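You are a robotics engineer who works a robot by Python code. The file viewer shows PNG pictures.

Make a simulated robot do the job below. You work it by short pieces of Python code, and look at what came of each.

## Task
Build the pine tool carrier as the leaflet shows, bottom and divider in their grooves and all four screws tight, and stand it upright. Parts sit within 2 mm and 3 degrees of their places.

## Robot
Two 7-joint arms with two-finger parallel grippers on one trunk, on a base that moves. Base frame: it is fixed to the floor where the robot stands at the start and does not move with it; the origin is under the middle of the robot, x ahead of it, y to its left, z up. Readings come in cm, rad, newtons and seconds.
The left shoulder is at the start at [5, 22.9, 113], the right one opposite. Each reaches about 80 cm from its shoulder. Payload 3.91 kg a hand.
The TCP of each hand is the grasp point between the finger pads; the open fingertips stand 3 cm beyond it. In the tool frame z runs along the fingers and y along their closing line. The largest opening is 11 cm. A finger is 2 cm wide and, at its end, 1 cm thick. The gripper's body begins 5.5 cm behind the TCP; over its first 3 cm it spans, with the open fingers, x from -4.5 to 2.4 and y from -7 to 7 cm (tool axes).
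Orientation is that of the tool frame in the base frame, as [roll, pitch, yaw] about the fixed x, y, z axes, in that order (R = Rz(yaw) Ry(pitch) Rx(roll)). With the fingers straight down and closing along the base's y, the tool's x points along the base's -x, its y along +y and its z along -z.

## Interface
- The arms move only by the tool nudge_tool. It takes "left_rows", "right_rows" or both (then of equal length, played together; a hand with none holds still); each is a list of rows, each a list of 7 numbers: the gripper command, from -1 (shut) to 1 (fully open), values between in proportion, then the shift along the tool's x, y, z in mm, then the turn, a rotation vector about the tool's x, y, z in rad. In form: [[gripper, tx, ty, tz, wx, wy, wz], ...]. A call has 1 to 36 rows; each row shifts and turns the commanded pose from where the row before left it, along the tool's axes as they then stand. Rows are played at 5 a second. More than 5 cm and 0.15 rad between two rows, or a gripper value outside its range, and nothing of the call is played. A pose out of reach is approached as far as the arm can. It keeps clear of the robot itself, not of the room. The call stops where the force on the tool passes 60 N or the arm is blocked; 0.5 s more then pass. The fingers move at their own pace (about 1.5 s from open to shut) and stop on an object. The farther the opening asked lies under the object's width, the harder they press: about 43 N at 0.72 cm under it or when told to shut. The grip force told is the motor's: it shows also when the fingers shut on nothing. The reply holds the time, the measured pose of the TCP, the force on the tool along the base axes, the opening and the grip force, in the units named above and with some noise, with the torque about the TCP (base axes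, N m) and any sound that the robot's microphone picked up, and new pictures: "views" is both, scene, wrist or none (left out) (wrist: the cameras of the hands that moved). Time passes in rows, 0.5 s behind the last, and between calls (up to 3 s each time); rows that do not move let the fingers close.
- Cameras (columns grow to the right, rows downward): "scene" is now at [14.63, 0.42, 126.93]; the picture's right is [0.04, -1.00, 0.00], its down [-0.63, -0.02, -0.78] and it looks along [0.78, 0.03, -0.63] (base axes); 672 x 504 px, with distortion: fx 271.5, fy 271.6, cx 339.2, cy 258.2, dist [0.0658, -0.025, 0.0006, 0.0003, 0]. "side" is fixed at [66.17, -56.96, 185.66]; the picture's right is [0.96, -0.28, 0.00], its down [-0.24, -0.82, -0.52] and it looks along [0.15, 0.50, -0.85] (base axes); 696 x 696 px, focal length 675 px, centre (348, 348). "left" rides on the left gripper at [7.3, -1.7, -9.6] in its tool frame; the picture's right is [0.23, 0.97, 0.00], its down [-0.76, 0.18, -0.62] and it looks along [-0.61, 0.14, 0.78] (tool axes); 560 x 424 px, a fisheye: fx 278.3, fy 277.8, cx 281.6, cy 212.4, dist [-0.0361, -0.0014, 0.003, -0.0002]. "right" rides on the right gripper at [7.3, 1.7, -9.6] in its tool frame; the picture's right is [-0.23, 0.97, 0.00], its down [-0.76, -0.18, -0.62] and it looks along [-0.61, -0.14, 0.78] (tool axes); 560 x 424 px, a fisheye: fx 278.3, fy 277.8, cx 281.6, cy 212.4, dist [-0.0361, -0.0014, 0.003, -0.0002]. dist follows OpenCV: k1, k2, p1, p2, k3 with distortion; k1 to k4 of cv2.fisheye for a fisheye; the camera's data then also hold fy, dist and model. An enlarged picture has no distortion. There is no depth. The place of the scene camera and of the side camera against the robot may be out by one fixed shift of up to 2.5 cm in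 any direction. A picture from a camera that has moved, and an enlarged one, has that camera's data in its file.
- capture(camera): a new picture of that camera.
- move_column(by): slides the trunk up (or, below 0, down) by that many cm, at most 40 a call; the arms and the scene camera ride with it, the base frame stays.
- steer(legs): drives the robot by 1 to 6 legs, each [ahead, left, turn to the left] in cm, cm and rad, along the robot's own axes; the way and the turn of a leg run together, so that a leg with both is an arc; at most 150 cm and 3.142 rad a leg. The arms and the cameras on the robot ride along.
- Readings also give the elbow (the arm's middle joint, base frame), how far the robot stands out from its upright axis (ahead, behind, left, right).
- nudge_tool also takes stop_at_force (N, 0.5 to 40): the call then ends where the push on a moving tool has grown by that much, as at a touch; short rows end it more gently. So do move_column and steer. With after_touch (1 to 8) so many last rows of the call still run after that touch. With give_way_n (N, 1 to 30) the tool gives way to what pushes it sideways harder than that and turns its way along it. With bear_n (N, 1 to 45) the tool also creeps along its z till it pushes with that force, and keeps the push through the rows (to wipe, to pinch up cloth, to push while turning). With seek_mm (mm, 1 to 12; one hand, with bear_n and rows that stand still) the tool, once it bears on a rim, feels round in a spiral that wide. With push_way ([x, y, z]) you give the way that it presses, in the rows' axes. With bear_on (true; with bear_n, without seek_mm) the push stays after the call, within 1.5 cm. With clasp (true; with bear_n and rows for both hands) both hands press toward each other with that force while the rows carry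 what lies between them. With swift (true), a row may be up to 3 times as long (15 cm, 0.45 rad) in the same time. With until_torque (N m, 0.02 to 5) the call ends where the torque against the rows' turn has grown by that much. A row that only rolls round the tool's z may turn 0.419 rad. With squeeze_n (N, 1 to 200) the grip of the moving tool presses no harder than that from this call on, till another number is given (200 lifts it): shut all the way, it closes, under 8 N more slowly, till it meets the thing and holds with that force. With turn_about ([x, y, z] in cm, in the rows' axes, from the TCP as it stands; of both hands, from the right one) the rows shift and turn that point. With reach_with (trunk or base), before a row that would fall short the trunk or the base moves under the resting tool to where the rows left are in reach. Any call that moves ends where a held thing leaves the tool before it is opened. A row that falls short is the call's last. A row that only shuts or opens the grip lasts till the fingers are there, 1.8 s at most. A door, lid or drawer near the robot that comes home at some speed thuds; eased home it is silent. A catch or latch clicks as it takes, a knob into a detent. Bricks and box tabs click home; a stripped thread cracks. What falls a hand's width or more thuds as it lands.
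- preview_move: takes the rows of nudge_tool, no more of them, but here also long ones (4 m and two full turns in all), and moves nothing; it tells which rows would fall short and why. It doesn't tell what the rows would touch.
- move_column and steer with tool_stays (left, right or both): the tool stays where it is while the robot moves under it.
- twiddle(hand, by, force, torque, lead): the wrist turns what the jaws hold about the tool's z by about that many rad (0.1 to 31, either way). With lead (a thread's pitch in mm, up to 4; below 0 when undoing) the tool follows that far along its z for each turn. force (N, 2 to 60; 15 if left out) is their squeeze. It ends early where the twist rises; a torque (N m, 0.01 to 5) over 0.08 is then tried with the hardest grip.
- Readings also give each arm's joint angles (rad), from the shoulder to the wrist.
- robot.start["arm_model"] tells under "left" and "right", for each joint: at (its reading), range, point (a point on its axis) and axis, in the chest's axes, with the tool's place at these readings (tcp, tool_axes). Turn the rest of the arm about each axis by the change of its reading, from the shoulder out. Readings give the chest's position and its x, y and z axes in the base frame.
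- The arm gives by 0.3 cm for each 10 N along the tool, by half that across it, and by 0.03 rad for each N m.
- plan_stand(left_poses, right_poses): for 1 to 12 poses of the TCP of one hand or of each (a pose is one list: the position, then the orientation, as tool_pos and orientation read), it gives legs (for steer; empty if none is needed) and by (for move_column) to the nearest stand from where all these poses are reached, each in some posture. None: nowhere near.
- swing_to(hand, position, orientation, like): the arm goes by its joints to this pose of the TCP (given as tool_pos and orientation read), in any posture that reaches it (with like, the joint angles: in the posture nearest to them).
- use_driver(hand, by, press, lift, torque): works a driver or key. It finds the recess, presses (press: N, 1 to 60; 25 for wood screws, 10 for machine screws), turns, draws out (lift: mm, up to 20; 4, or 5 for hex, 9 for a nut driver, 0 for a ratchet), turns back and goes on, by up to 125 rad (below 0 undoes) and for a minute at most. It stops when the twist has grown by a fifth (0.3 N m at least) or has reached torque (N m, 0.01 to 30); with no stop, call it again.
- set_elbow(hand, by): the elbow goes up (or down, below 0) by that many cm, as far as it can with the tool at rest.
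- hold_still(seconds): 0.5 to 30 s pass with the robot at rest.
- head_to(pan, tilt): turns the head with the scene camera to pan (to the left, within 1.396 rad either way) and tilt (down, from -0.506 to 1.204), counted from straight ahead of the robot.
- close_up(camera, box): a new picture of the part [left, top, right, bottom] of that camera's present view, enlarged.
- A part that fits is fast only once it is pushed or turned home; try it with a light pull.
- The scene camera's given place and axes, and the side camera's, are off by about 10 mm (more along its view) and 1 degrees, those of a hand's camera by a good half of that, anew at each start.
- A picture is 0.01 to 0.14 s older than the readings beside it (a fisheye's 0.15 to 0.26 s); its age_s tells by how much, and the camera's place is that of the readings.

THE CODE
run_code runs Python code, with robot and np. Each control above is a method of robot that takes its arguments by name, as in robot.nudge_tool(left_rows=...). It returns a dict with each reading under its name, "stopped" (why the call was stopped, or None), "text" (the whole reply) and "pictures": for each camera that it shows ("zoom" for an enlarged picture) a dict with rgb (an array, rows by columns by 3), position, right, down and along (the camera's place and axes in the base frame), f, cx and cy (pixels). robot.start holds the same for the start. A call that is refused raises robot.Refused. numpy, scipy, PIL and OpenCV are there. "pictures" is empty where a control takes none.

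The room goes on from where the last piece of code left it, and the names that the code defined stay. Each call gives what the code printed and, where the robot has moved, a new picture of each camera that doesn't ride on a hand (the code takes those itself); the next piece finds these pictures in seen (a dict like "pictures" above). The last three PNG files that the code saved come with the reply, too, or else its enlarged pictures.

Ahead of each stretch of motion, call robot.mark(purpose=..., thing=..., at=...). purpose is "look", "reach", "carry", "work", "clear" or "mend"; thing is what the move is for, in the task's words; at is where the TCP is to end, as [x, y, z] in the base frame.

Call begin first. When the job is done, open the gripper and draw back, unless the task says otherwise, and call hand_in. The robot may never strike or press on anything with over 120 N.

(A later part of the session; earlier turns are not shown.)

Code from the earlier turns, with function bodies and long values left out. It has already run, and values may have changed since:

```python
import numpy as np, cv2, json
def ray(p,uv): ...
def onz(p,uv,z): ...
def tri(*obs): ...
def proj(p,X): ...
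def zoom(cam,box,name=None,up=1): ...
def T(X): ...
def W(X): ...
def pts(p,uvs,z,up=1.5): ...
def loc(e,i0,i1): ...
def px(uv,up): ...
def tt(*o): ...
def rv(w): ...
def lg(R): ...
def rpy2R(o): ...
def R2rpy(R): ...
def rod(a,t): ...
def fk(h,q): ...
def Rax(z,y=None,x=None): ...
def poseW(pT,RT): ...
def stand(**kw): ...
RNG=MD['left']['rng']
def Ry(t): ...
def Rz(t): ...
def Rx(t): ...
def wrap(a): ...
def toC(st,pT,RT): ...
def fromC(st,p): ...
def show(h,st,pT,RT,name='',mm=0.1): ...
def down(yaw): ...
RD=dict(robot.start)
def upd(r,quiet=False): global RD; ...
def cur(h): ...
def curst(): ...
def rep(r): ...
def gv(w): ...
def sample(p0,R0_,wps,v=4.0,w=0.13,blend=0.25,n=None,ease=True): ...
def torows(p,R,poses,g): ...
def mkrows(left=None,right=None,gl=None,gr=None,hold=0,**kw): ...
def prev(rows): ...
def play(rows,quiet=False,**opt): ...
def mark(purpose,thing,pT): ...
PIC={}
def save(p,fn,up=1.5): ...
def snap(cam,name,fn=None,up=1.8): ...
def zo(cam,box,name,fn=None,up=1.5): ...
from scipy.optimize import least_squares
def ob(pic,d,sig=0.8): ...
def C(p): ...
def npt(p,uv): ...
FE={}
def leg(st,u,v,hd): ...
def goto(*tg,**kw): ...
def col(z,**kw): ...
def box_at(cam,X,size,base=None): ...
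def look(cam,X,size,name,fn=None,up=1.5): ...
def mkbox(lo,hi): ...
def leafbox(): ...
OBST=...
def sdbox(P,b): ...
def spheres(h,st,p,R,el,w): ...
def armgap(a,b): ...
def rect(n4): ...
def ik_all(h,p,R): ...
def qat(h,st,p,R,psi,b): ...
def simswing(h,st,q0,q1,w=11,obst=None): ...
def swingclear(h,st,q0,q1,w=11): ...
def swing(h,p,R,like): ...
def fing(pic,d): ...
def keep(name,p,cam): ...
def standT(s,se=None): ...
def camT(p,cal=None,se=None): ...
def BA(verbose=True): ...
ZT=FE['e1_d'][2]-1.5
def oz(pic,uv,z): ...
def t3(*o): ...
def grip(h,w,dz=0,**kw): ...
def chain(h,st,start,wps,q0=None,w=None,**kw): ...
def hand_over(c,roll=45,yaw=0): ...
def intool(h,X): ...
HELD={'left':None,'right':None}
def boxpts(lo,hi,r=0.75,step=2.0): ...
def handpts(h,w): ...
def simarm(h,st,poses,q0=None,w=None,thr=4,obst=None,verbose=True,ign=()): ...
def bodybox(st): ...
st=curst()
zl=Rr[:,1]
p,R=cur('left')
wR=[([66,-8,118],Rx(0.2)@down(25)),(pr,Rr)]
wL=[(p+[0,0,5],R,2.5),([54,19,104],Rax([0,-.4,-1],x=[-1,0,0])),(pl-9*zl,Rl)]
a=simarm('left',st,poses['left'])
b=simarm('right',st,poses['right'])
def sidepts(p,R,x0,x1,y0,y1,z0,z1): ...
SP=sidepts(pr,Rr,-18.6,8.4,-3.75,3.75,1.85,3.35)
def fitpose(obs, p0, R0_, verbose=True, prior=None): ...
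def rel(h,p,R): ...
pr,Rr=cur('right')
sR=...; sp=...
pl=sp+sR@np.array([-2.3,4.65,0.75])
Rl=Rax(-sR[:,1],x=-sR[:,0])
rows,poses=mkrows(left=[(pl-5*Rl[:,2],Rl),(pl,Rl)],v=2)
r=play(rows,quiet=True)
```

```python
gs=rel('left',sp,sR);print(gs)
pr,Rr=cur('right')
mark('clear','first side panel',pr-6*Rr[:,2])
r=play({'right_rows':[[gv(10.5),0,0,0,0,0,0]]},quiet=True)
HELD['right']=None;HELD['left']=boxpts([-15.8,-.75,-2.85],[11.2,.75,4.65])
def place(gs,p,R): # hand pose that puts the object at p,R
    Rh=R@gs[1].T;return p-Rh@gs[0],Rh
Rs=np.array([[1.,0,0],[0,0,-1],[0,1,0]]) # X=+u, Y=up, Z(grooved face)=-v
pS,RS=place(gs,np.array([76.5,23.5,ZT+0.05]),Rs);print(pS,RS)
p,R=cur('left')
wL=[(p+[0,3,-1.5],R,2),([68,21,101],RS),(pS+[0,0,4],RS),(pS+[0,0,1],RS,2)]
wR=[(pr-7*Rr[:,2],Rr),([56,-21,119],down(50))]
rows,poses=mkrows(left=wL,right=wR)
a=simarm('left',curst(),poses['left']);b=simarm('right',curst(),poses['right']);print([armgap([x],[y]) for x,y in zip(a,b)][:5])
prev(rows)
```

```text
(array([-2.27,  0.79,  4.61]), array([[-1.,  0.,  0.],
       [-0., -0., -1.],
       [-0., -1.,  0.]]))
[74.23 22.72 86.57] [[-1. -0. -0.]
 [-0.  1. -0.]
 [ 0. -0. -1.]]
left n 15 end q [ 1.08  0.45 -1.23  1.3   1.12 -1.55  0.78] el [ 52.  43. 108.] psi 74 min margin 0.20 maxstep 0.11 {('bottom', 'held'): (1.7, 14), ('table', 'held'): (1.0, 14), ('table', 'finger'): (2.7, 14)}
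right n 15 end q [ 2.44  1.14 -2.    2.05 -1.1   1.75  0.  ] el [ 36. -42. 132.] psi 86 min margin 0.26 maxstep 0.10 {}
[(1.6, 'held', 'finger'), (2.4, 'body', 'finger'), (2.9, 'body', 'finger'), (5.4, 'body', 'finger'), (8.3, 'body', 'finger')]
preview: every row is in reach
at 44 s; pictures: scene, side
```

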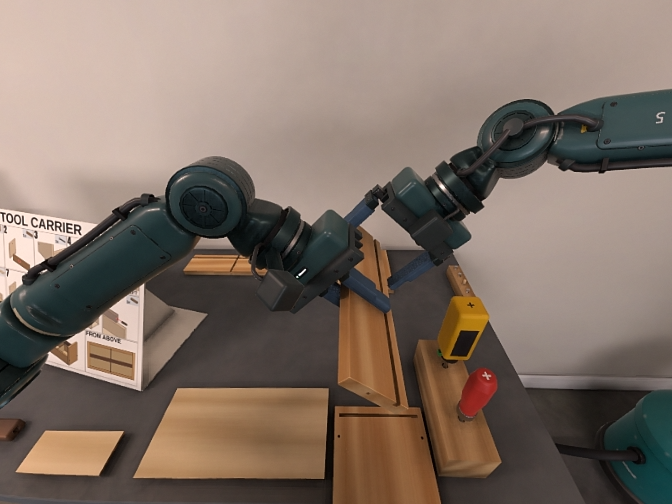

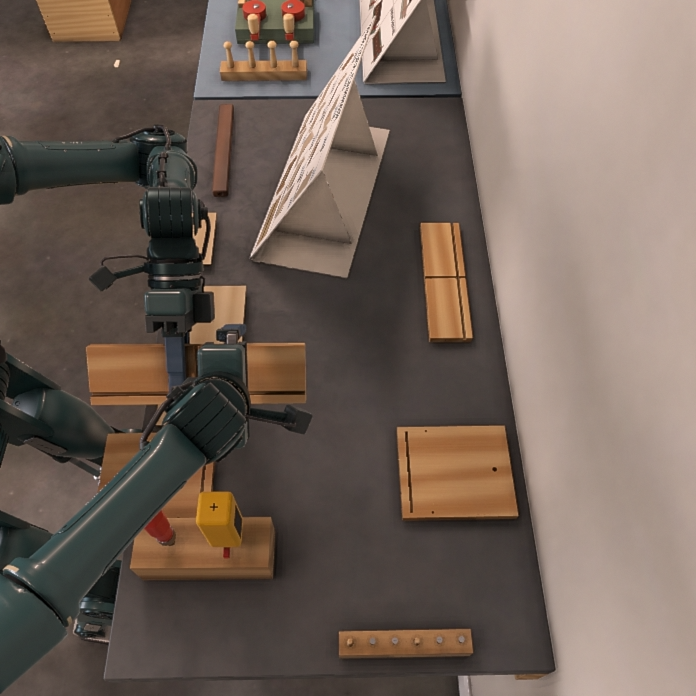

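```python
wL=[(p+2.5*Rr[:,2],R,1.2),([68,21,101],RS),(pS+[0,0,4],RS),(pS+[0,0,0.9],RS,2)]
rows,poses=mkrows(left=wL,right=wR)
mark('carry','first side panel',pS)
r=play(rows,quiet=True)
if not r['stopped']:
    rows,poses=mkrows(left=[(pS+[0,0,-0.4],RS)],v=0.25)
    r=play(rows,stop_at_force=5)
look('side',[[62,22,82],[91,24,90]],12,'D5a','z2.png',1.5)
```

```text
t 50.0 stopped: stopped in row 9 (left hand): the force on the tool changed by as much as was asked; the commanded pose now lies on the row's line, as far along as the tool got | stand [ 20.9   8.1  -0.2 121.1]
 L p[74.31 22.7  86.54] z[-0.002, -0.007, -1.0] x[-1.0, -0.004, 0.002] w1.46 g43.5 F[ 0.72 -0.31  0.3 ] M[0.01 0.04 0.  ]
    q[ 1.11  0.46 -1.31  1.28  1.17 -1.49  0.79] el[ 52.  43. 109.]
 R p[ 55.98 -20.96 119.32] z[-0.005, -0.001, -1.0] x[0.646, 0.763, -0.004] w10.5 g0.2 F[0.37 0.52 0.1 ] M[ 0.01  0.   -0.03]
    q[ 2.5   1.12 -2.07  2.05 -1.07  1.72 -0.01] el[ 35. -42. 133.]
  > left joints allow a turn about the tool's z of: [3.84, -2.269]
  > stopped in row 9 (left hand): the force on the tool changed by as much as was asked; the commanded pose now lies on the row's line, as far along as the tool got
at 50 s; pictures: scene, side, z2.png
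```

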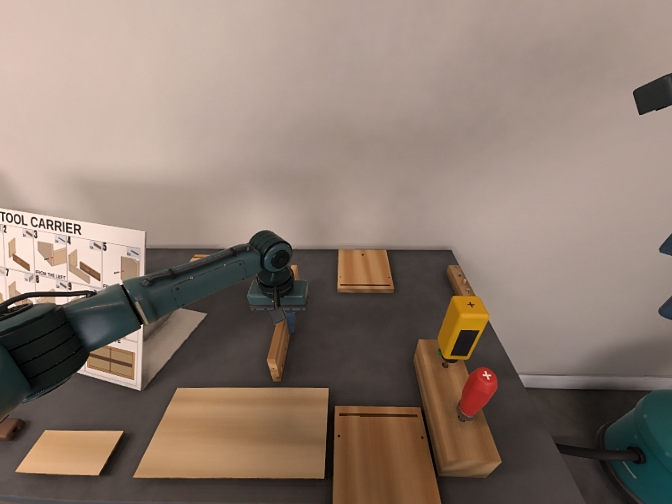

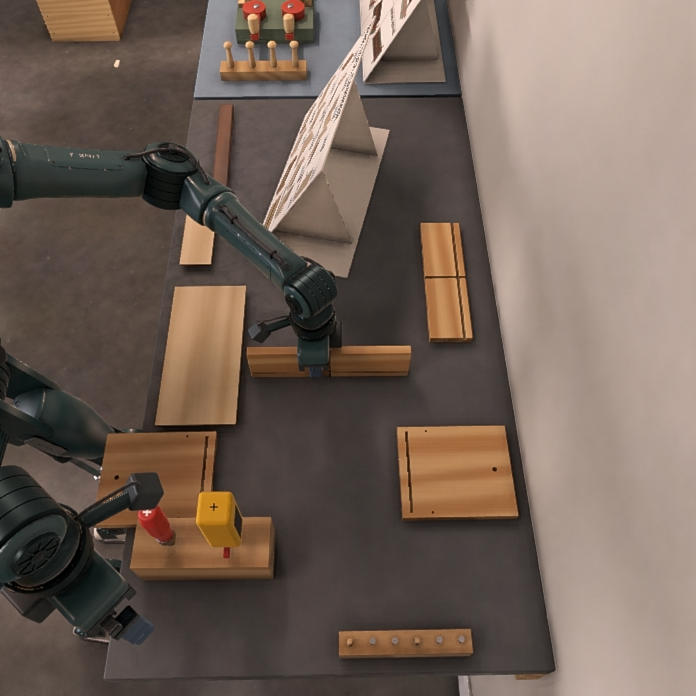

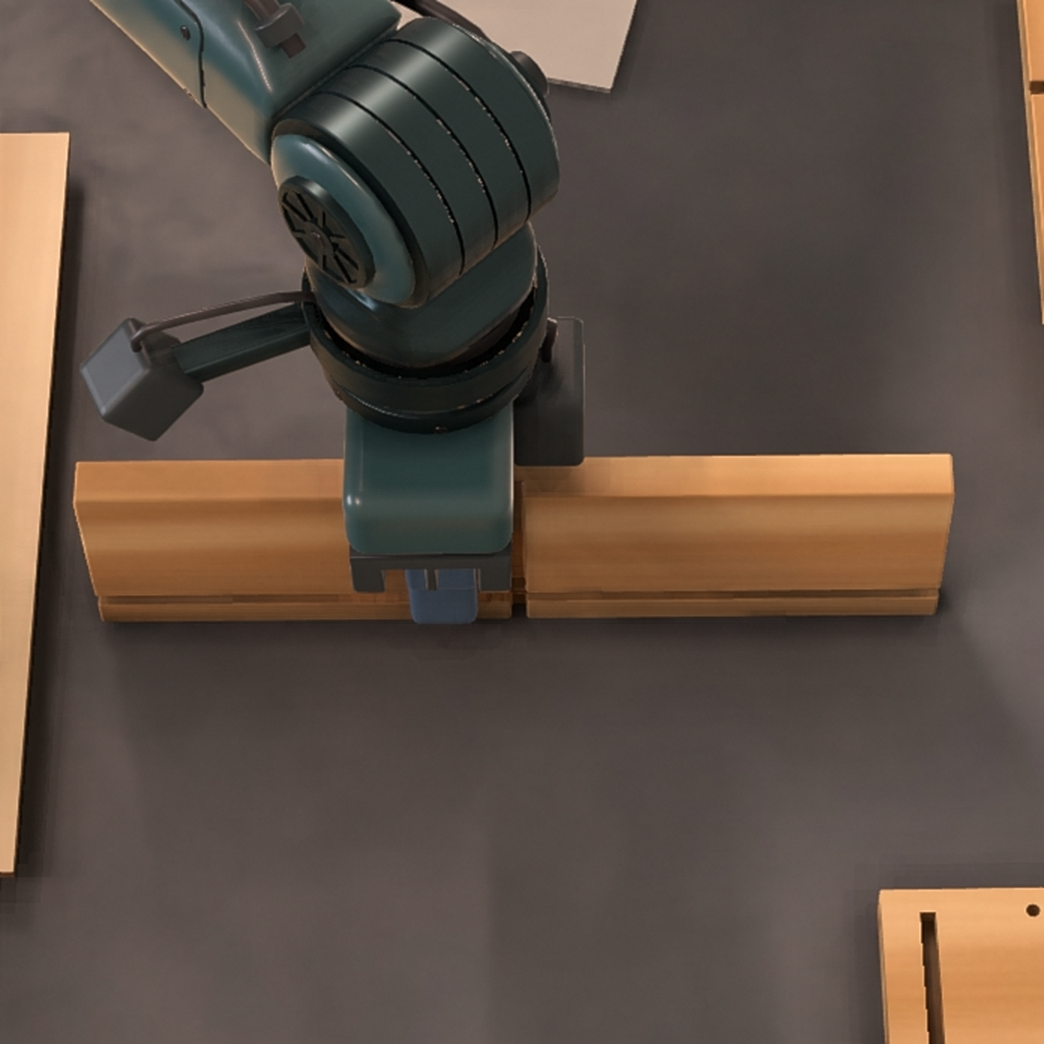

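```python
p,R=cur('left');HELD['left']=None
mark('clear','first side panel',[50,30,108])
play({'left_rows':[[gv(4.5),0,0,0,0,0,0]]},quiet=True)
rows,poses=mkrows(left=[(p+[0,0,8],R,2.5),([66,24,103],R),([51,30,108],down(170))])
simarm('left',curst(),poses['left'])
r=play(rows)
OBST['staged']=mkbox([63,22,ZT],[90,23.5,ZT+7.5]);OBST['end1']=mkbox([41,-4.1,ZT],[58.6,11.1,ZT+1.5])
s2c=rect(['s2_tl','s2_bl','s2_br','s2_tr']);print(s2c)
g2=s2c+[0,-5.5,0];g2[2]=ZT+3.3
pR,RR=cur('right');st=curst()
for S5 in [(27,34,40,117),(27,32,35,113),(27,30,45,121),(26,34,45,121),(26,30,55,121)]:
    rp,rR=toC(st,pR,RR);p5=fromC(S5,rp);R5=Rz(np.radians(S5[2]))@rR
    print(S5,p5)
    o,e,q=chain('right',S5,(p5,R5),[(g2+[-6,-4,24],down(90)),(g2+[0,0,7],down(90)),(g2,down(90))],w=11)
```

```text
left n 13 end q [ 1.33  1.07 -1.05  2.41  1.72 -1.86  1.15] el [ 42.  57. 118.] psi 78 min margin 0.11 maxstep 0.14 {('table', 'finger'): (2.1, 0)}
t 53.8 stopped: None | stand [ 20.9   8.1  -0.2 121.4]
 L p[ 50.96  29.73 107.72] z[0.006, 0.005, -1.0] x[-0.984, 0.177, -0.005] w4.48 g0.0 F[-0.01  0.41  0.1 ] M[ 0.01 -0.01  0.03]
    q[ 1.39  1.09 -1.14  2.42  1.72 -1.81  1.15] el[ 42.  57. 119.]
 R p[ 55.98 -20.96 119.33] z[-0.004, 0.001, -1.0] x[0.646, 0.763, -0.002] w10.5 g0.0 F[ 0.26  0.18 -0.5 ] M[0.01 0.02 0.01]
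    q[ 2.5   1.12 -2.07  2.05 -1.07  1.72 -0.01] el[ 35. -42. 133.]
  > left joints allow a turn about the tool's z of: [4.189, -1.745]
[98.1  42.16 83.41]
(27, 34, 40, 117) [ 72.57  34.45 114.92]
right n 14 end q [ 1.65  0.72 -2.33  0.9  -1.04  1.08 -0.86] el [ 77.  20. 117.] psi 119 min margin 0.24 maxstep 0.14 {('wall', 'finger'): (3.5, 11), ('table', 'finger'): (0.3, 13), ('wall', 'body'): (3.9, 11)}
(27, 32, 35, 113) [ 72.43  28.48 110.92]
right n 14 end q [ 1.63  0.55 -2.2   0.74 -1.07  1.22 -0.87] el [ 75.  20. 114.] psi 117 min margin 0.28 maxstep 0.18 {('wall', 'finger'): (3.5, 11), ('table', 'finger'): (0.3, 13), ('wall', 'body'): (3.9, 11)}
(27, 30, 45, 121) [ 72.35  34.42 118.92]
right n 15 end q [ 1.54  0.74 -2.29  0.83 -1.03  1.03 -0.83] el [ 78.  20. 119.] psi 119 min margin 0.27 maxstep 0.12 {('wall', 'finger'): (3.5, 12), ('table', 'finger'): (0.3, 14), ('wall', 'body'): (3.9, 12)}
(26, 34, 45, 121) [ 71.35  38.42 118.92]
right n 15 end q [ 1.57  0.81 -2.36  0.86 -0.99  1.   -0.9 ] el [ 77.  22. 119.] psi 120 min margin 0.20 maxstep 0.13 {('wall', 'finger'): (3.5, 12), ('table', 'finger'): (0.3, 14), ('wall', 'body'): (3.9, 12)}
(26, 30, 55, 121) [ 69.9   42.23 118.92]
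right n 16 end q [ 1.63  1.02 -2.41  1.   -1.05  0.96 -0.81] el [ 79.  21. 121.] psi 116 min margin 0.15 maxstep 0.13 {('wall', 'finger'): (3.5, 13), ('table', 'finger'): (0.3, 15), ('wall', 'body'): (3.9, 13)}
at 54 s; pictures: scene, side
```

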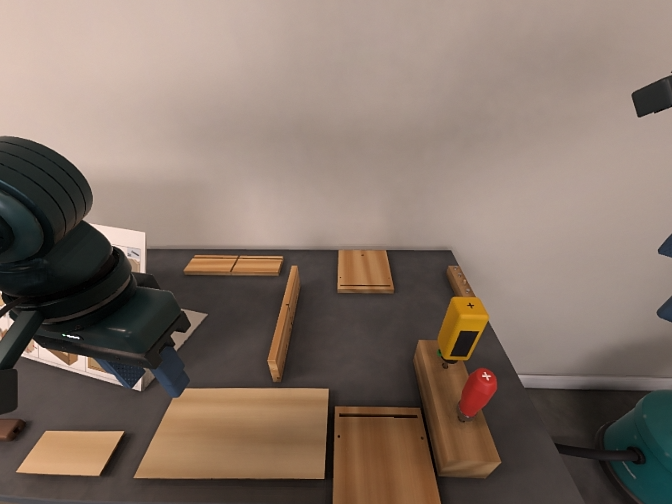

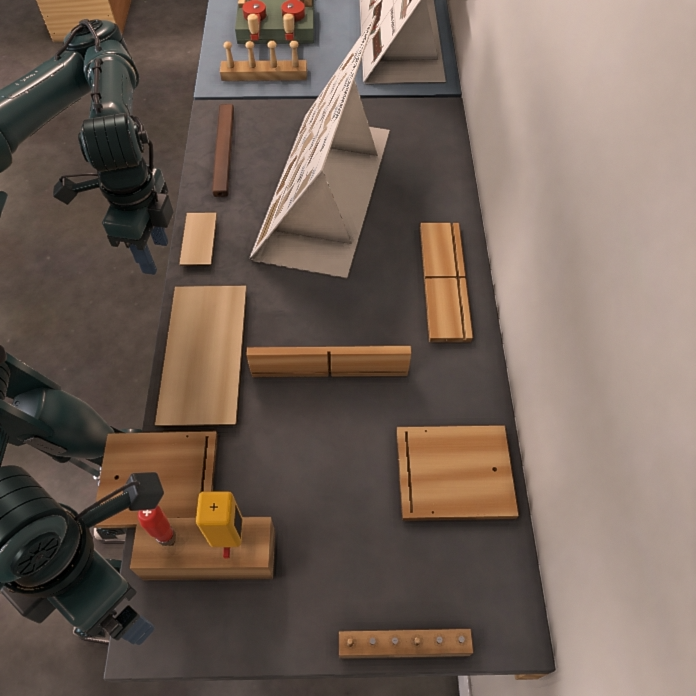

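```python
mark('reach','second side panel',g2)
r=goto((26,31,47))
rows,poses=mkrows(right=[(g2+[-6,-4,24],down(90)),(g2+[0,-0.5,13],down(90)),(g2+[0,0,4],down(90))],gr=11)
simarm('right',curst(),poses['right'])
prev(rows)
```

```text
t 63.6 stopped: None | stand [ 26.4  30.9  45.6 121.4]
 L p[ 31.57  67.52 107.81] z[0.0, 0.005, -1.0] x[-0.81, -0.586, -0.003] w4.48 g0.0 F[ 0.01 -0.41  0.4 ] M[ 0.01 -0.02  0.04]
    q[ 1.39  1.09 -1.14  2.42  1.72 -1.81  1.15] el[  5.  81. 119.]
 R p[ 71.5   35.93 119.29] z[-0.003, -0.004, -1.0] x[-0.1, 0.995, -0.004] w10.5 g0.0 F[-0.2  -0.37  0.2 ] M[-0.02  0.02  0.01]
    q[ 2.5   1.12 -2.07  2.05 -1.07  1.72 -0.01] el[ 73.   7. 133.]
right n 14 end q [ 1.64  0.81 -2.31  0.91 -1.07  1.08 -0.82] el [ 77.  20. 122.] psi 116 min margin 0.25 maxstep 0.12 {('wall', 'finger'): (3.8, 13), ('wall', 'body'): (3.9, 11)}
preview: every row is in reach
at 64 s; pictures: scene, side
```

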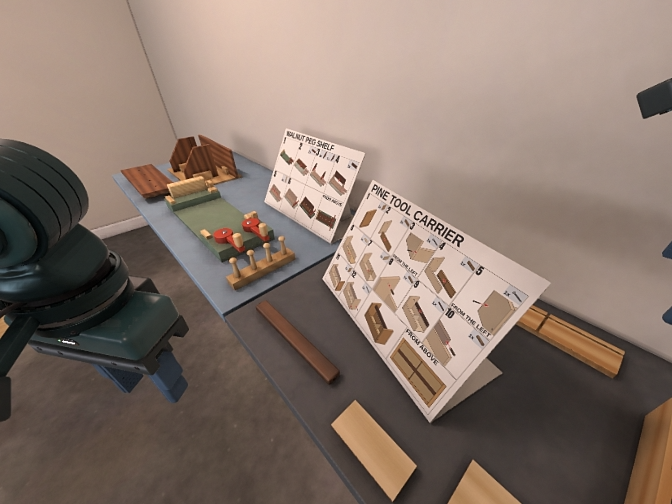

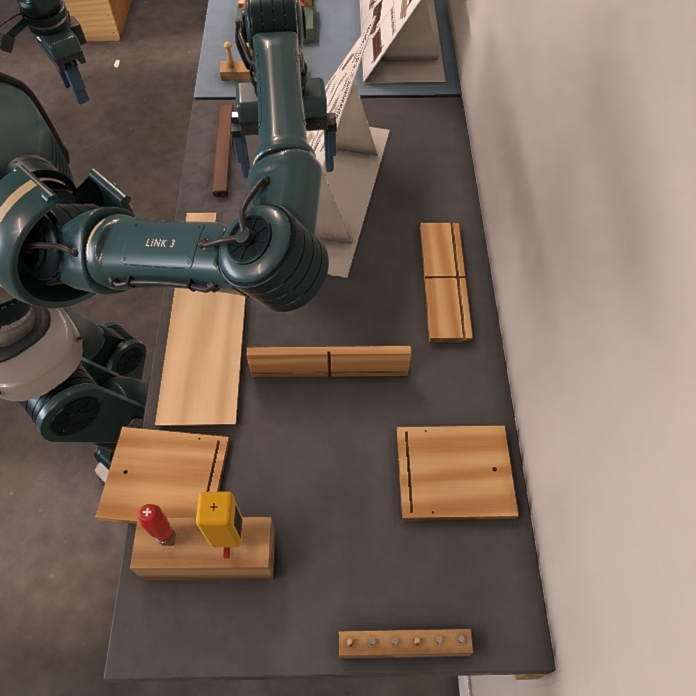

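```python
zo('side',[0,300,280,580],'D6a','z1.png',1.5)
r=play(rows)
zo('right',[110,20,450,290],'R6z','z3.png',1.5)
```

```text
t 66.8 stopped: None | stand [ 26.3  30.9  45.6 121.5]
 L p[ 31.57  67.52 107.82] z[0.0, 0.005, -1.0] x[-0.81, -0.586, -0.003] w4.48 g0.1 F[ 0.4 -0.3  0.2] M[-0.02  0.   -0.06]
    q[ 1.39  1.09 -1.14  2.42  1.71 -1.81  1.15] el[  5.  81. 119.]
 R p[98.02 36.91 89.12] z[-0.001, 0.006, -1.0] x[-0.006, 1.0, 0.006] w10.97 g0.0 F[ 0.61 -0.66  0.4 ] M[ 0.02 -0.04 -0.01]
    q[ 1.56  0.84 -2.13  0.91 -1.2   1.13 -0.8 ] el[ 77.  19. 120.]
  > right joints allow a turn about the tool's z of: [3.84, -2.094]
at 67 s; pictures: scene, side, z1.png, z3.png
```

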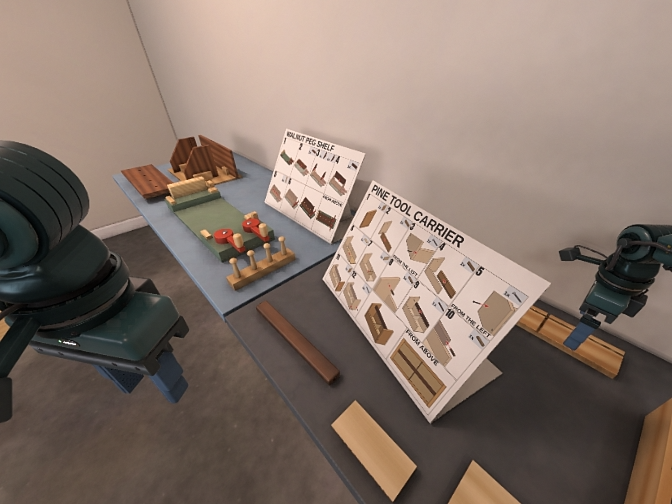

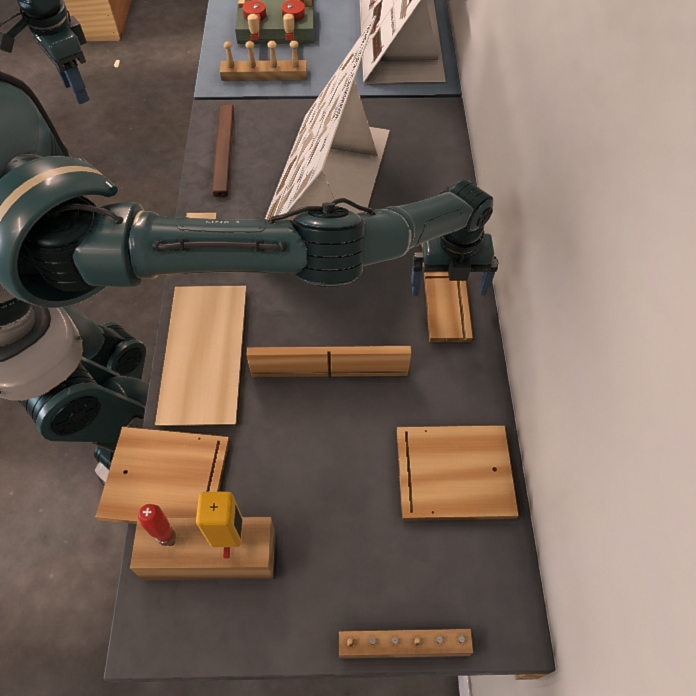

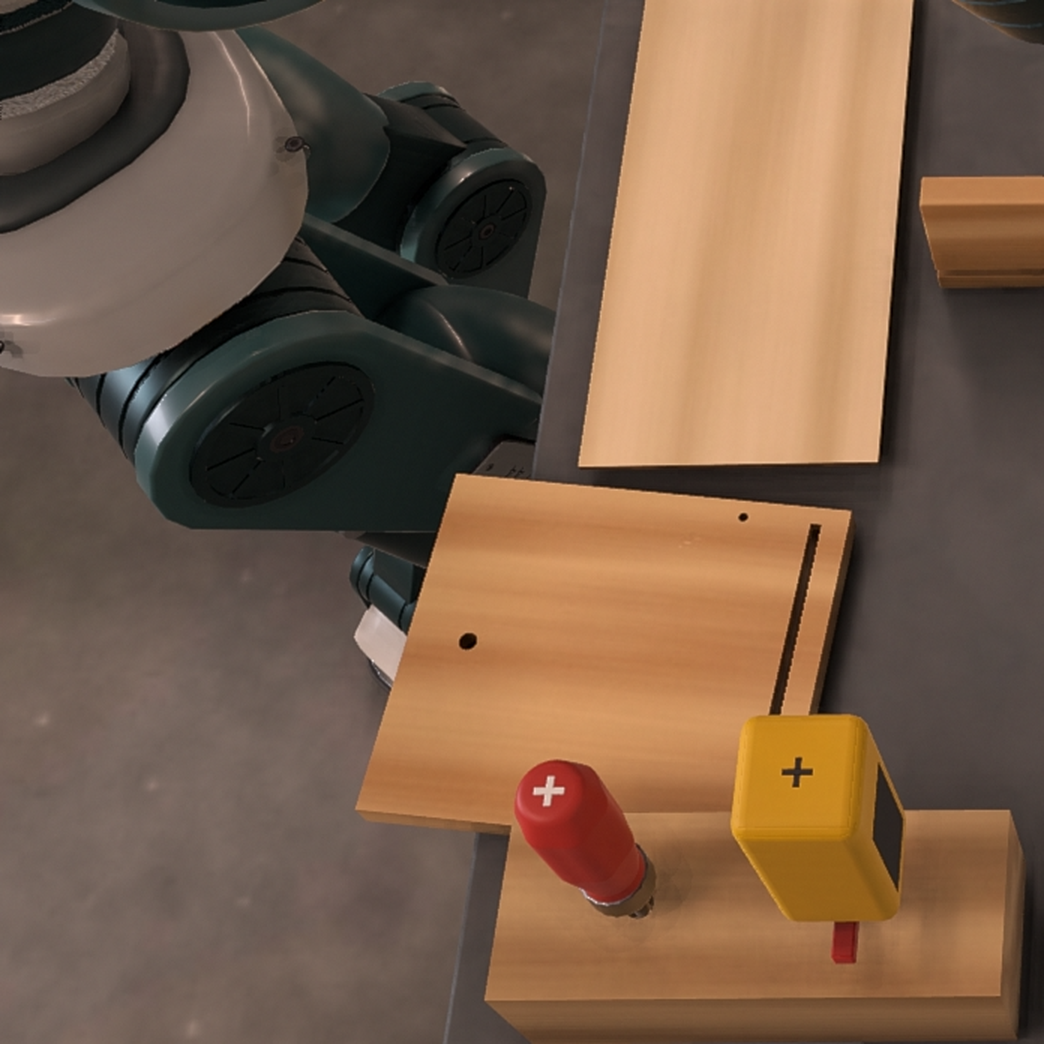

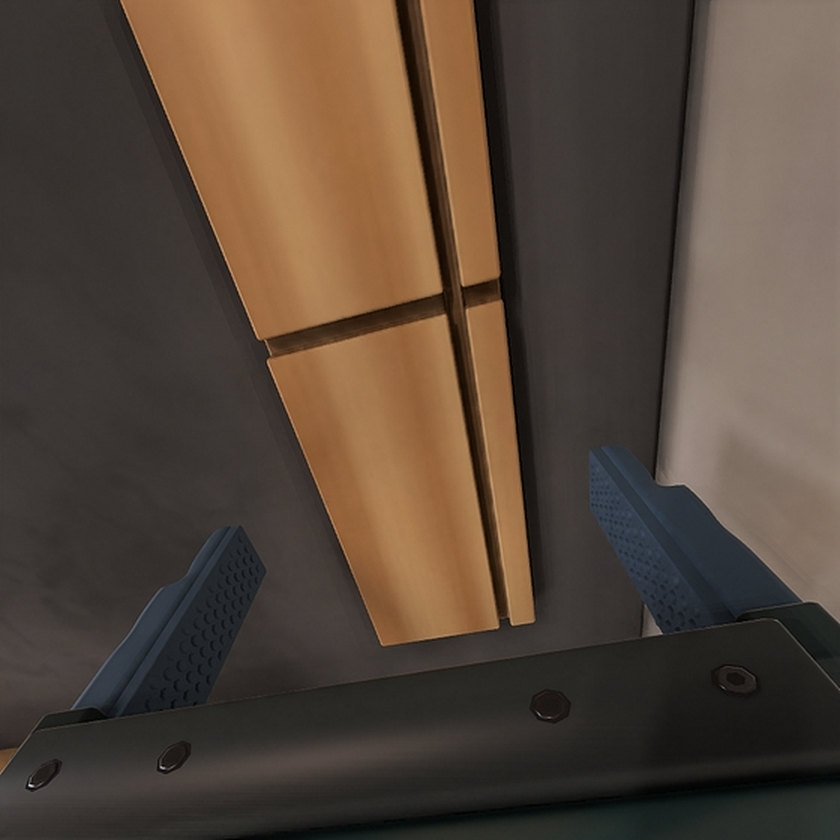

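```python
print(oz('R6z',(381,646),ZT+1.5),oz('R6z',(535,623),ZT+1.5),FE['s2_tr'],FE['s2_br'])
print('block',oz('D6a',(485,999),ZT+6.92),oz('D6a',(1011,811),ZT+6.92),FE['k_nr'],FE['k_fl'],'bottom',oz('D6a',(579,465),83.5),FE['b_nr'])
e1now=np.array([oz('D6a',uv,ZT+1.5) for uv in [(356,810),(456,474),(851,511),(467,641)]]);print(e1now)
g2=np.array([98.1,36.9,ZT+3.35])
rows,poses=mkrows(right=[(g2,down(90))],v=1.2)
mark('reach','second side panel',g2)
r=play(rows,stop_at_force=8,quiet=True);print(r['stopped'],cur('right')[0])
zo('right',[110,20,450,290],'R7z')
if not r['stopped']: grip('right',0)
```

```text
[94.49 28.86 83.4 ] [101.92  28.78  83.4 ] [94.31 28.71 83.41] [101.82  28.72  83.41]
block [ 49.51 -11.97  88.82] [68.53 -5.05 88.82] [ 49.56 -12.04  88.88] [68.46 -5.03 88.87] bottom [48.27 12.16 83.5 ] [48.26 12.08 83.51]
[[41.39 -3.1  83.4 ]
 [42.94 11.82 83.4 ]
 [60.32  9.95 83.4 ]
 [44.69  4.11 83.4 ]]
None [98.13 36.72 85.2 ]
t 70.3 stopped: None | stand [ 26.3  30.9  45.6 121.5]
 L p[ 31.57  67.52 107.83] z[0.0, 0.005, -1.0] x[-0.81, -0.586, -0.003] w4.48 g0.0 F[-0.29 -0.08 -0.5 ] M[-0.01 -0.02 -0.01]
    q[ 1.39  1.09 -1.14  2.42  1.71 -1.81  1.15] el[  5.  81. 119.]
 R p[98.17 36.7  85.23] z[0.001, -0.007, -1.0] x[0.004, 1.0, -0.007] w7.43 g42.9 F[ 0.36  0.21 -0.2 ] M[ 0.02 -0.02  0.  ]
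    q[ 1.46  0.79 -2.11  0.8  -1.18  1.09 -0.83] el[ 77.  20. 118.]
  > right joints allow a turn about the tool's z of: [3.84, -2.094]
at 70 s; pictures: scene, side, 141_zoom.png
```

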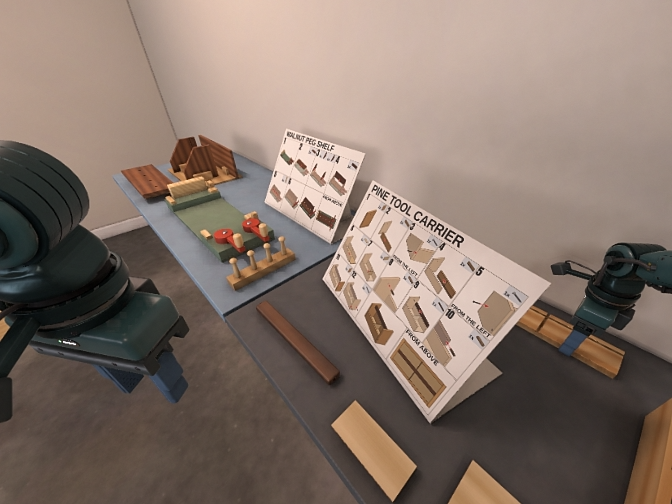

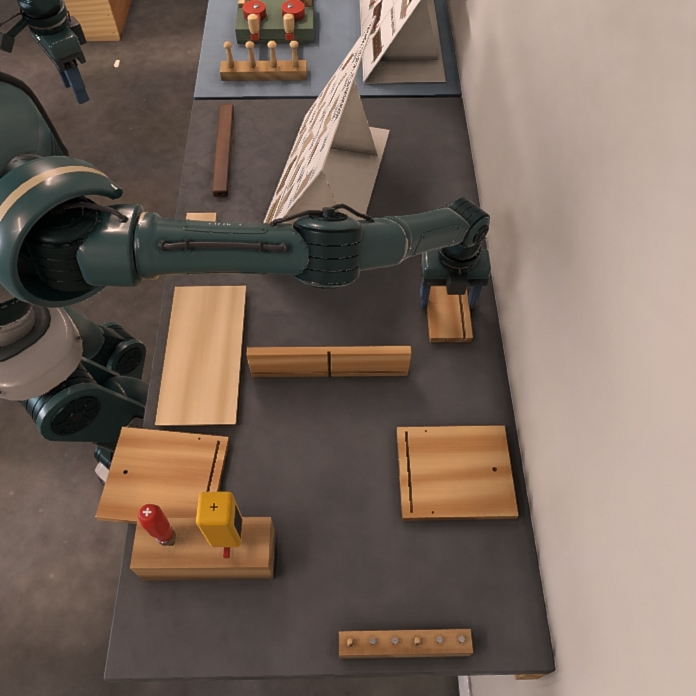

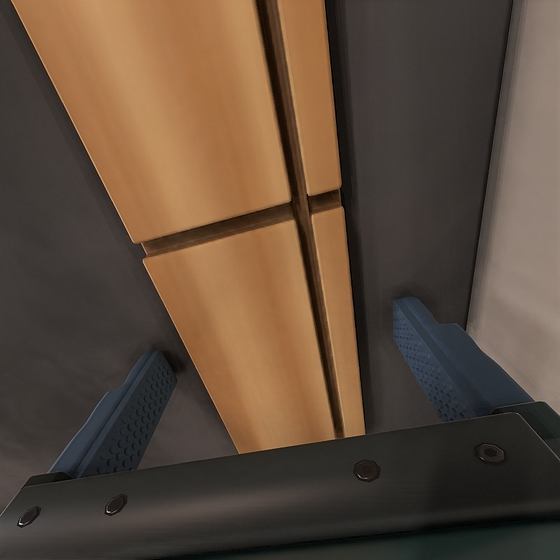

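```python
def bodybox(st): return (fromC(st,[1,0,-20]),Rz(np.radians(st[2])),np.array([13,19,35.]))
HELD['right']=boxpts([-8,-3.75,1.8],[19,3.75,3.3])
p,R=cur('right')
rows,poses=mkrows(right=[(p+[-0.3,0,5],R,2.5),([95,31,105],down(88)),([82,26,119],down(85))])
simarm('right',curst(),poses['right'])
mark('carry','second side panel',[82,26,119])
r=play(rows)
OBST['end1']=((e1now[0]+e1now[2])/2-[0,0,.75],Rz(np.radians(-6)),np.array([8.75,7.5,.75]))
ez=Rz(np.radians(-6))@np.array([1.,0,0]);ey=np.cross([0,0,1],ez)
pin=(e1now[0]+e1now[1])/2-0.2*ez;pin[2]=ZT+0.75
st=curst();pL,RL=cur('left');rp,rR=toC(st,pL,RL)
for S3 in [(-1,4,0,121),(0,-2,0,121)]:
  p3=fromC(S3,rp);R3=Rz(np.radians(S3[2]))@rR
  for sg in (1,-1):
    Rp=Rax(ez,x=sg*ey);print(S3,sg)
    o,e,q=chain('left',S3,(p3,R3),[(pin-8*ez+[0,2,3],Rp),(pin,Rp)],w=4,ign=[('end1','finger')])
    o,e,q=chain('left',S3,e,[(pin+[0,0,5],Rp),([48,3.5,101],Rax([.7,0,-.7],x=[0,sg,0])),([54.3,3.5,102],down(90*sg)),([54.3,3.5,99.6],down(90*sg))],q0=q,w=1.5,ign=[('end1','finger')])
```

```text
right n 14 end q [ 2.5   1.41 -2.05  1.84 -1.32  1.96 -0.25] el [ 71.   1. 126.] psi 59 min margin 0.05 maxstep 0.16 {('table', 'finger'): (0.8, 0), ('table', 'held'): (0.4, 0), ('wall', 'body'): (3.9, 0)}
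t 73.4 stopped: None | stand [ 26.4  30.9  45.6 121.2]
 L p[ 31.57  67.53 107.83] z[0.0, 0.005, -1.0] x[-0.81, -0.586, -0.003] w4.48 g0.0 F[ 0.07  0.12 -1.2 ] M[0.01 0.05 0.03]
    q[ 1.4   1.09 -1.14  2.41  1.72 -1.82  1.15] el[  6.  80. 119.]
 R p[ 82.03  26.01 118.88] z[0.003, 0.006, -1.0] x[0.084, 0.996, 0.006] w7.43 g42.5 F[-0.2  -0.37 -1.7 ] M[-0.09  0.    0.01]
    q[ 2.43  1.42 -1.96  1.84 -1.32  1.97 -0.24] el[ 71.   0. 126.]
  > right joints allow a turn about the tool's z of: [3.142, -2.793]
(-1, 4, 0, 121) 1
left n 21 end q [ 0.78  0.22 -2.    1.49 -0.85 -1.59  0.51] el [25. 32. 99.] psi 99 min margin -0.05 maxstep 1.25 {('self', 'cam'): (2.3, 7), ('self', 'wrist'): (-4.7, 14), ('self', 'forearm'): (-3.9, 14), ('table', 'finger'): (0.8, 20)}
left n 17 end q [ 1.3   0.   -1.12  0.99  1.09 -1.77 -0.69] el [ 34.  25. 113.] psi 72 min margin 0.22 maxstep 0.21 {('table', 'finger'): (0.8, 0), ('self', 'wrist'): (3.8, 0)}
(-1, 4, 0, 121) -1
left n 22 end q [-0.33 -0.34 -0.3   1.49  0.24  0.36  0.94] el [-3. 16. 93.] psi -19 min margin -0.13 maxstep 1.48 {('self', 'cam'): (3.0, 7), ('self', 'wrist'): (-4.2, 16), ('self', 'forearm'): (-15.6, 17), ('table', 'finger'): (0.8, 21)}
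left n 17 end q [ 0.98 -0.49 -0.01  0.99  2.86  2.02 -1.27] el [ 28.  12. 107.] psi -3 min margin -0.09 maxstep 0.84 {('table', 'finger'): (0.8, 0), ('self', 'wrist'): (3.8, 0), ('self', 'forearm'): (-15.5, 2)}
(0, -2, 0, 121) 1
left n 21 end q [ 0.78  0.4  -2.02  1.63 -0.92 -1.59  0.54] el [ 25.  31. 100.] psi 101 min margin -0.09 maxstep 1.19 {('self', 'cam'): (1.9, 7), ('self', 'wrist'): (-5.5, 15), ('self', 'forearm'): (-4.7, 15), ('table', 'finger'): (0.8, 20)}
left n 17 end q [ 1.29  0.21 -1.18  1.22  1.19 -1.77 -0.66] el [ 35.  26. 113.] psi 75 min margin 0.22 maxstep 0.23 {('table', 'finger'): (0.8, 0), ('self', 'wrist'): (2.8, 0), ('self', 'forearm'): (3.6, 0)}
(0, -2, 0, 121) -1
left n 22 end q [-0.41 -0.33 -0.14  1.63 -0.33  0.3   1.52] el [-5. 10. 93.] psi -23 min margin -0.14 maxstep 0.96 {('self', 'cam'): (2.6, 9), ('self', 'wrist'): (-5.2, 16), ('self', 'forearm'): (-13.6, 20), ('table', 'finger'): (0.8, 21)}
left n 17 end q [ 1.15  0.13 -0.91  1.22  0.93 -1.92  2.39] el [ 34.  23. 109.] psi 58 min margin -0.01 maxstep 0.97 {('table', 'finger'): (0.8, 0), ('self', 'wrist'): (2.8, 0), ('self', 'forearm'): (-14.2, 2)}
at 73 s; pictures: scene, side
```

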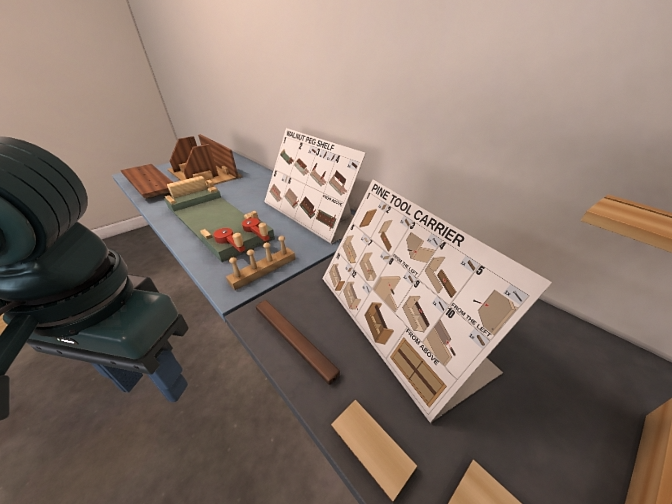

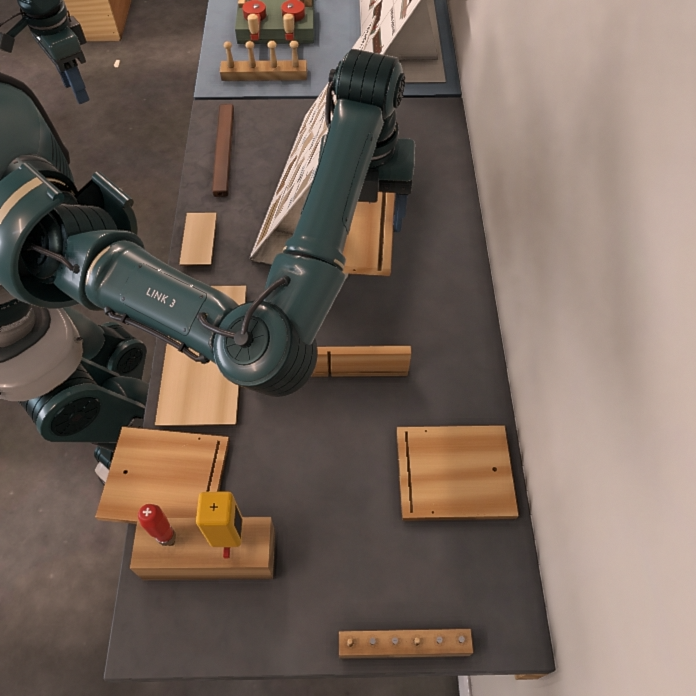

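```python
print('wand',oz('R2z',(235,568),2),oz('R2z',(600,570),2),oz('R0',(20,300),2),oz('R0',(70,600),2),oz('L8z',(632,45),2))
import io,contextlib
def quietchain(h,st,start,wps,q0,w,ign=()):
    ps=sample(start[0],start[1],wps)
    with contextlib.redirect_stdout(io.StringIO()): o=simarm(h,st,ps,q0=q0,w=w,verbose=False)
    if len(o)<len(ps): return None
    Q=np.array([x[0] for x in o]);mg=np.minimum(Q-RNG[:,0],RNG[:,1]-Q).min();stp=np.abs(np.diff(np.vstack([q0,Q]),axis=0)).max()
    sc=min((sdbox(x[3][x[5]!=5],bodybox(st))-x[4][x[5]!=5]).min() for x in o)
    return dict(mg=round(float(mg),2),step=round(float(stp),2),self=round(float(sc),1),q=Q[-1],end=ps[-1],o=o)
st=curst();rp,rR=toC(st,pL,RL);qL=np.array(RD['left_joint angles'])
Rp=Rax(ez,x=ey)
for S3 in [(u,v,hd,z) for u in(-6,-2,2) for v in(-6,-14) for hd in(0,15) for z in(121,113)]:
    p3=fromC(S3,rp);R3=Rz(np.radians(S3[2]))@rR
    a=quietchain('left',S3,(p3,R3),[(pin-6*ez+[0,1,1],Rp),(pin,Rp)],qL,4)
    if a is None: continue
    b=quietchain('left',S3,a['end'],[(pin+[0,0,5],Rp),([48,3.5,101],Rax([.7,0,-.7],x=[0,1,0])),([54.3,3.5,102],down(90)),([54.3,3.5,99.6],down(90))],a['q'],1.5)
    print(S3,a['mg'],a['step'],a['self'],a['q'],b and (b['mg'],b['step'],b['self']))
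```

```text
wand [  9.27 -61.31   2.  ] [ 96.87 -66.2    2.  ] [ 10.33 -60.67   2.  ] [ 62.1  -60.69   2.  ] [  9.1  -62.69   2.  ]
(-6, -6, 0, 121) -0.02 0.19 0.9 [ 1.09  0.32 -2.36  1.54 -0.64 -1.61  0.84] (0.2, 0.25, 8.8)
(-6, -6, 0, 113) -0.04 0.17 0.9 [ 1.36  0.33 -2.47  1.84 -0.48 -1.72  0.82] (0.1, 0.26, 8.8)
(-6, -6, 15, 121) -0.0 0.18 1.6 [ 1.08  0.1  -2.33  1.36 -0.68 -1.39  0.83] None
(-6, -6, 15, 113) -0.01 0.16 1.6 [ 1.26  0.18 -2.28  1.66 -0.59 -1.44  0.69] None
(-6, -14, 0, 121) -0.05 0.22 0.9 [ 1.    0.61 -2.22  1.6  -0.88 -1.46  0.84] (0.34, 0.29, 8.8)
(-6, -14, 0, 113) -0.08 0.21 0.9 [ 1.12  0.77 -2.14  1.9  -0.85 -1.42  0.65] (0.3, 0.29, 8.8)
(-6, -14, 15, 121) -0.01 0.19 2.9 [ 1.03  0.35 -2.2   1.42 -0.91 -1.26  0.85] None
(-6, -14, 15, 113) -0.02 0.18 2.9 [ 1.18  0.48 -2.13  1.72 -0.81 -1.24  0.67] None
(-2, -6, 0, 121) -0.06 0.52 -2.2 [ 1.05  0.34 -2.38  1.64 -0.68 -1.72  0.8 ] (0.18, 0.25, 4.8)
(-2, -6, 0, 113) -0.08 0.78 -2.2 [ 1.14  0.49 -2.25  1.94 -0.71 -1.7   0.58] (0.25, 0.26, 4.8)
(-2, -6, 15, 121) -0.04 0.18 -1.0 [ 1.09  0.1  -2.41  1.48 -0.67 -1.53  0.82] (0.16, 0.25, 7.1)
(-2, -6, 15, 113) -0.05 0.16 -1.0 [ 1.35  0.09 -2.47  1.78 -0.49 -1.64  0.8 ] (0.1, 0.26, 7.1)
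(-2, -14, 0, 121) -0.09 0.23 -2.2 [ 1.    0.61 -2.31  1.7  -0.89 -1.59  0.83] (0.25, 0.29, 4.9)
(-2, -14, 0, 113) -0.13 0.22 -2.2 [ 1.15  0.76 -2.28  1.99 -0.87 -1.57  0.66] (0.17, 0.3, 4.9)
(-2, -14, 15, 121) -0.05 0.2 0.4 [ 1.03  0.39 -2.26  1.54 -0.91 -1.37  0.82] (0.3, 0.28, 9.2)
(-2, -14, 15, 113) -0.07 0.19 0.4 [ 1.18  0.51 -2.21  1.84 -0.84 -1.35  0.65] (0.36, 0.29, 9.2)
(2, -6, 0, 121) -0.1 0.98 -5.6 [ 0.83  0.48 -2.15  1.72 -0.93 -1.66  0.61] (0.26, 0.26, 0.8)
(2, -6, 0, 113) -0.13 1.34 -5.6 [ 0.83  0.63 -1.96  2.02 -0.96 -1.6   0.36] (0.07, 0.28, 0.8)
(2, -6, 15, 121) -0.08 0.45 -3.9 [ 1.08  0.11 -2.47  1.59 -0.67 -1.65  0.8 ] (0.1, 0.25, 3.3)
(2, -6, 15, 113) -0.1 0.81 -3.9 [ 1.24  0.2  -2.38  1.88 -0.63 -1.68  0.64] (0.19, 0.26, 3.3)
(2, -14, 0, 121) -0.14 0.25 -5.4 [ 0.98  0.61 -2.37  1.77 -0.92 -1.7   0.8 ] (0.17, 0.3, 0.9)
(2, -14, 0, 113) -0.18 0.55 -5.4 [ 1.17  0.72 -2.41  2.08 -0.89 -1.72  0.66] (0.04, 0.32, 0.9)
(2, -14, 15, 121) -0.09 0.21 -2.3 [ 0.99  0.45 -2.28  1.65 -0.97 -1.44  0.76] (0.28, 0.28, 5.3)
(2, -14, 15, 113) -0.13 0.2 -2.3 [ 1.19  0.53 -2.3   1.94 -0.86 -1.48  0.63] (0.24, 0.3, 5.3)
at 73 s; pictures: none, as the robot has not moved
```

```python
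for S3 in [(u,v,hd,121) for u in(-6,-3,0) for v in(-10,-16,-22) for hd in(0,12)]:
    p3=fromC(S3,rp);R3=Rz(np.radians(S3[2]))@rR
    a=quietchain('left',S3,(p3,R3),[([34,10,94],Rax([.7,-.1,-.7],x=[-.4,.8,-.4])),(pin-6*ez+[0,.5,.5],Rp),(pin,Rp)],qL,4)
    if a is None: continue
    b=quietchain('left',S3,a['end'],[(pin+[0,0,5],Rp),([48,3.5,101],Rax([.7,0,-.7],x=[0,1,0])),([54.3,3.5,102],down(90)),([54.3,3.5,99.6],down(90))],a['q'],1.5)
    print(S3,a['mg'],a['step'],a['self'],a['q'],b and (b['mg'],b['step'],b['self']))
```

```text
(-6, -10, 0, 121) 0.0 0.2 2.6 [ 0.77  0.61 -1.87  1.58 -1.02 -1.32  0.65] (0.34, 0.27, 8.4)
(-6, -10, 12, 121) 0.07 0.2 4.9 [ 0.88  0.38 -1.97  1.44 -0.98 -1.21  0.69] (0.15, 0.29, 10.3)
(-6, -16, 0, 121) -0.0 0.23 3.7 [ 0.72  0.76 -1.8   1.6  -1.12 -1.23  0.74] (0.33, 0.29, 9.1)
(-6, -16, 12, 121) 0.07 0.23 5.0 [ 0.82  0.55 -1.86  1.46 -1.12 -1.09  0.75] (0.35, 0.3, 11.3)
(-6, -22, 0, 121) 0.01 0.28 5.0 [ 0.77  0.88 -1.87  1.59 -1.17 -1.21  0.89] (0.42, 0.33, 11.4)
(-6, -22, 12, 121) 0.08 0.27 5.1 [ 0.78  0.68 -1.77  1.45 -1.25 -0.99  0.87] (0.44, 0.33, 13.3)
(-3, -10, 0, 121) -0.06 0.21 -0.4 [ 0.73  0.63 -1.89  1.65 -1.05 -1.39  0.62] (0.3, 0.27, 5.8)
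(-3, -10, 12, 121) 0.02 0.2 2.8 [ 0.87  0.42 -2.02  1.53 -0.99 -1.29  0.66] (0.39, 0.26, 8.6)
(-3, -16, 0, 121) -0.06 0.24 1.1 [ 0.81  0.76 -2.    1.68 -1.07 -1.38  0.76] (0.32, 0.3, 6.2)
(-3, -16, 12, 121) 0.03 0.23 4.0 [ 0.78  0.6  -1.86  1.55 -1.15 -1.14  0.71] (0.38, 0.29, 9.3)
(-3, -22, 0, 121) -0.05 0.38 5.0 [ 1.07  0.77 -2.4   1.66 -0.97 -1.51  0.99] (0.18, 0.34, 9.0)
(-3, -22, 12, 121) 0.04 0.27 5.0 [ 0.72  0.74 -1.75  1.54 -1.28 -1.02  0.83] (0.38, 0.34, 11.4)
(0, -10, 0, 121) -0.13 0.22 -3.4 [ 0.73  0.64 -1.96  1.72 -1.06 -1.48  0.61] (0.26, 0.28, 2.8)
(0, -10, 12, 121) -0.03 0.2 -0.1 [ 0.84  0.45 -2.05  1.61 -1.02 -1.35  0.63] (0.36, 0.27, 5.7)
(0, -16, 0, 121) -0.13 0.24 -0.9 [ 0.64  0.82 -1.84  1.74 -1.18 -1.35  0.69] (0.22, 0.3, 3.4)
(0, -16, 12, 121) -0.03 0.24 1.1 [ 0.74  0.64 -1.87  1.63 -1.18 -1.19  0.68] (0.34, 0.3, 6.9)
(0, -22, 0, 121) -0.1 0.3 4.6 [ 0.73  0.94 -1.97  1.72 -1.21 -1.35  0.85] (0.22, 0.34, 6.7)
(0, -22, 12, 121) -0.01 0.29 4.5 [ 0.69  0.79 -1.77  1.62 -1.3  -1.07  0.8 ] (0.36, 0.33, 8.7)
at 73 s; pictures: none, as the robot has not moved
```

```python
print(oz('R2z',(300,670),0),oz('R2z',(100,725),0),RD['stands out'])
mark('reach','first end panel',pin)
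r=goto((8,26,35),(-4,-16,12))
```

```text
[ 17.93 -93.61   0.  ] [ -45.95 -110.82    0.  ] [44.7, 29.5, 55.9, 59.3]
t 78.4 stopped: None | stand [ -4.  -16.5  11.5 121.2]
 L p[ 20.83  11.03 107.75] z[0.004, 0.005, -1.0] x[-0.999, -0.035, -0.004] w4.48 g0.0 F[0.14 0.25 0.4 ] M[-0.01  0.01 -0.01]
    q[ 1.4   1.09 -1.14  2.41  1.72 -1.82  1.15] el[  6.  36. 119.]
 R p[ 39.38 -51.53 118.84] z[0.001, 0.003, -1.0] x[0.628, 0.778, 0.003] w7.43 g42.7 F[-0.19 -0.06 -1.  ] M[-0.03  0.07  0.  ]
    q[ 2.43  1.42 -1.96  1.84 -1.32  1.97 -0.24] el[ 17. -67. 126.]
at 78 s; pictures: scene, side
```

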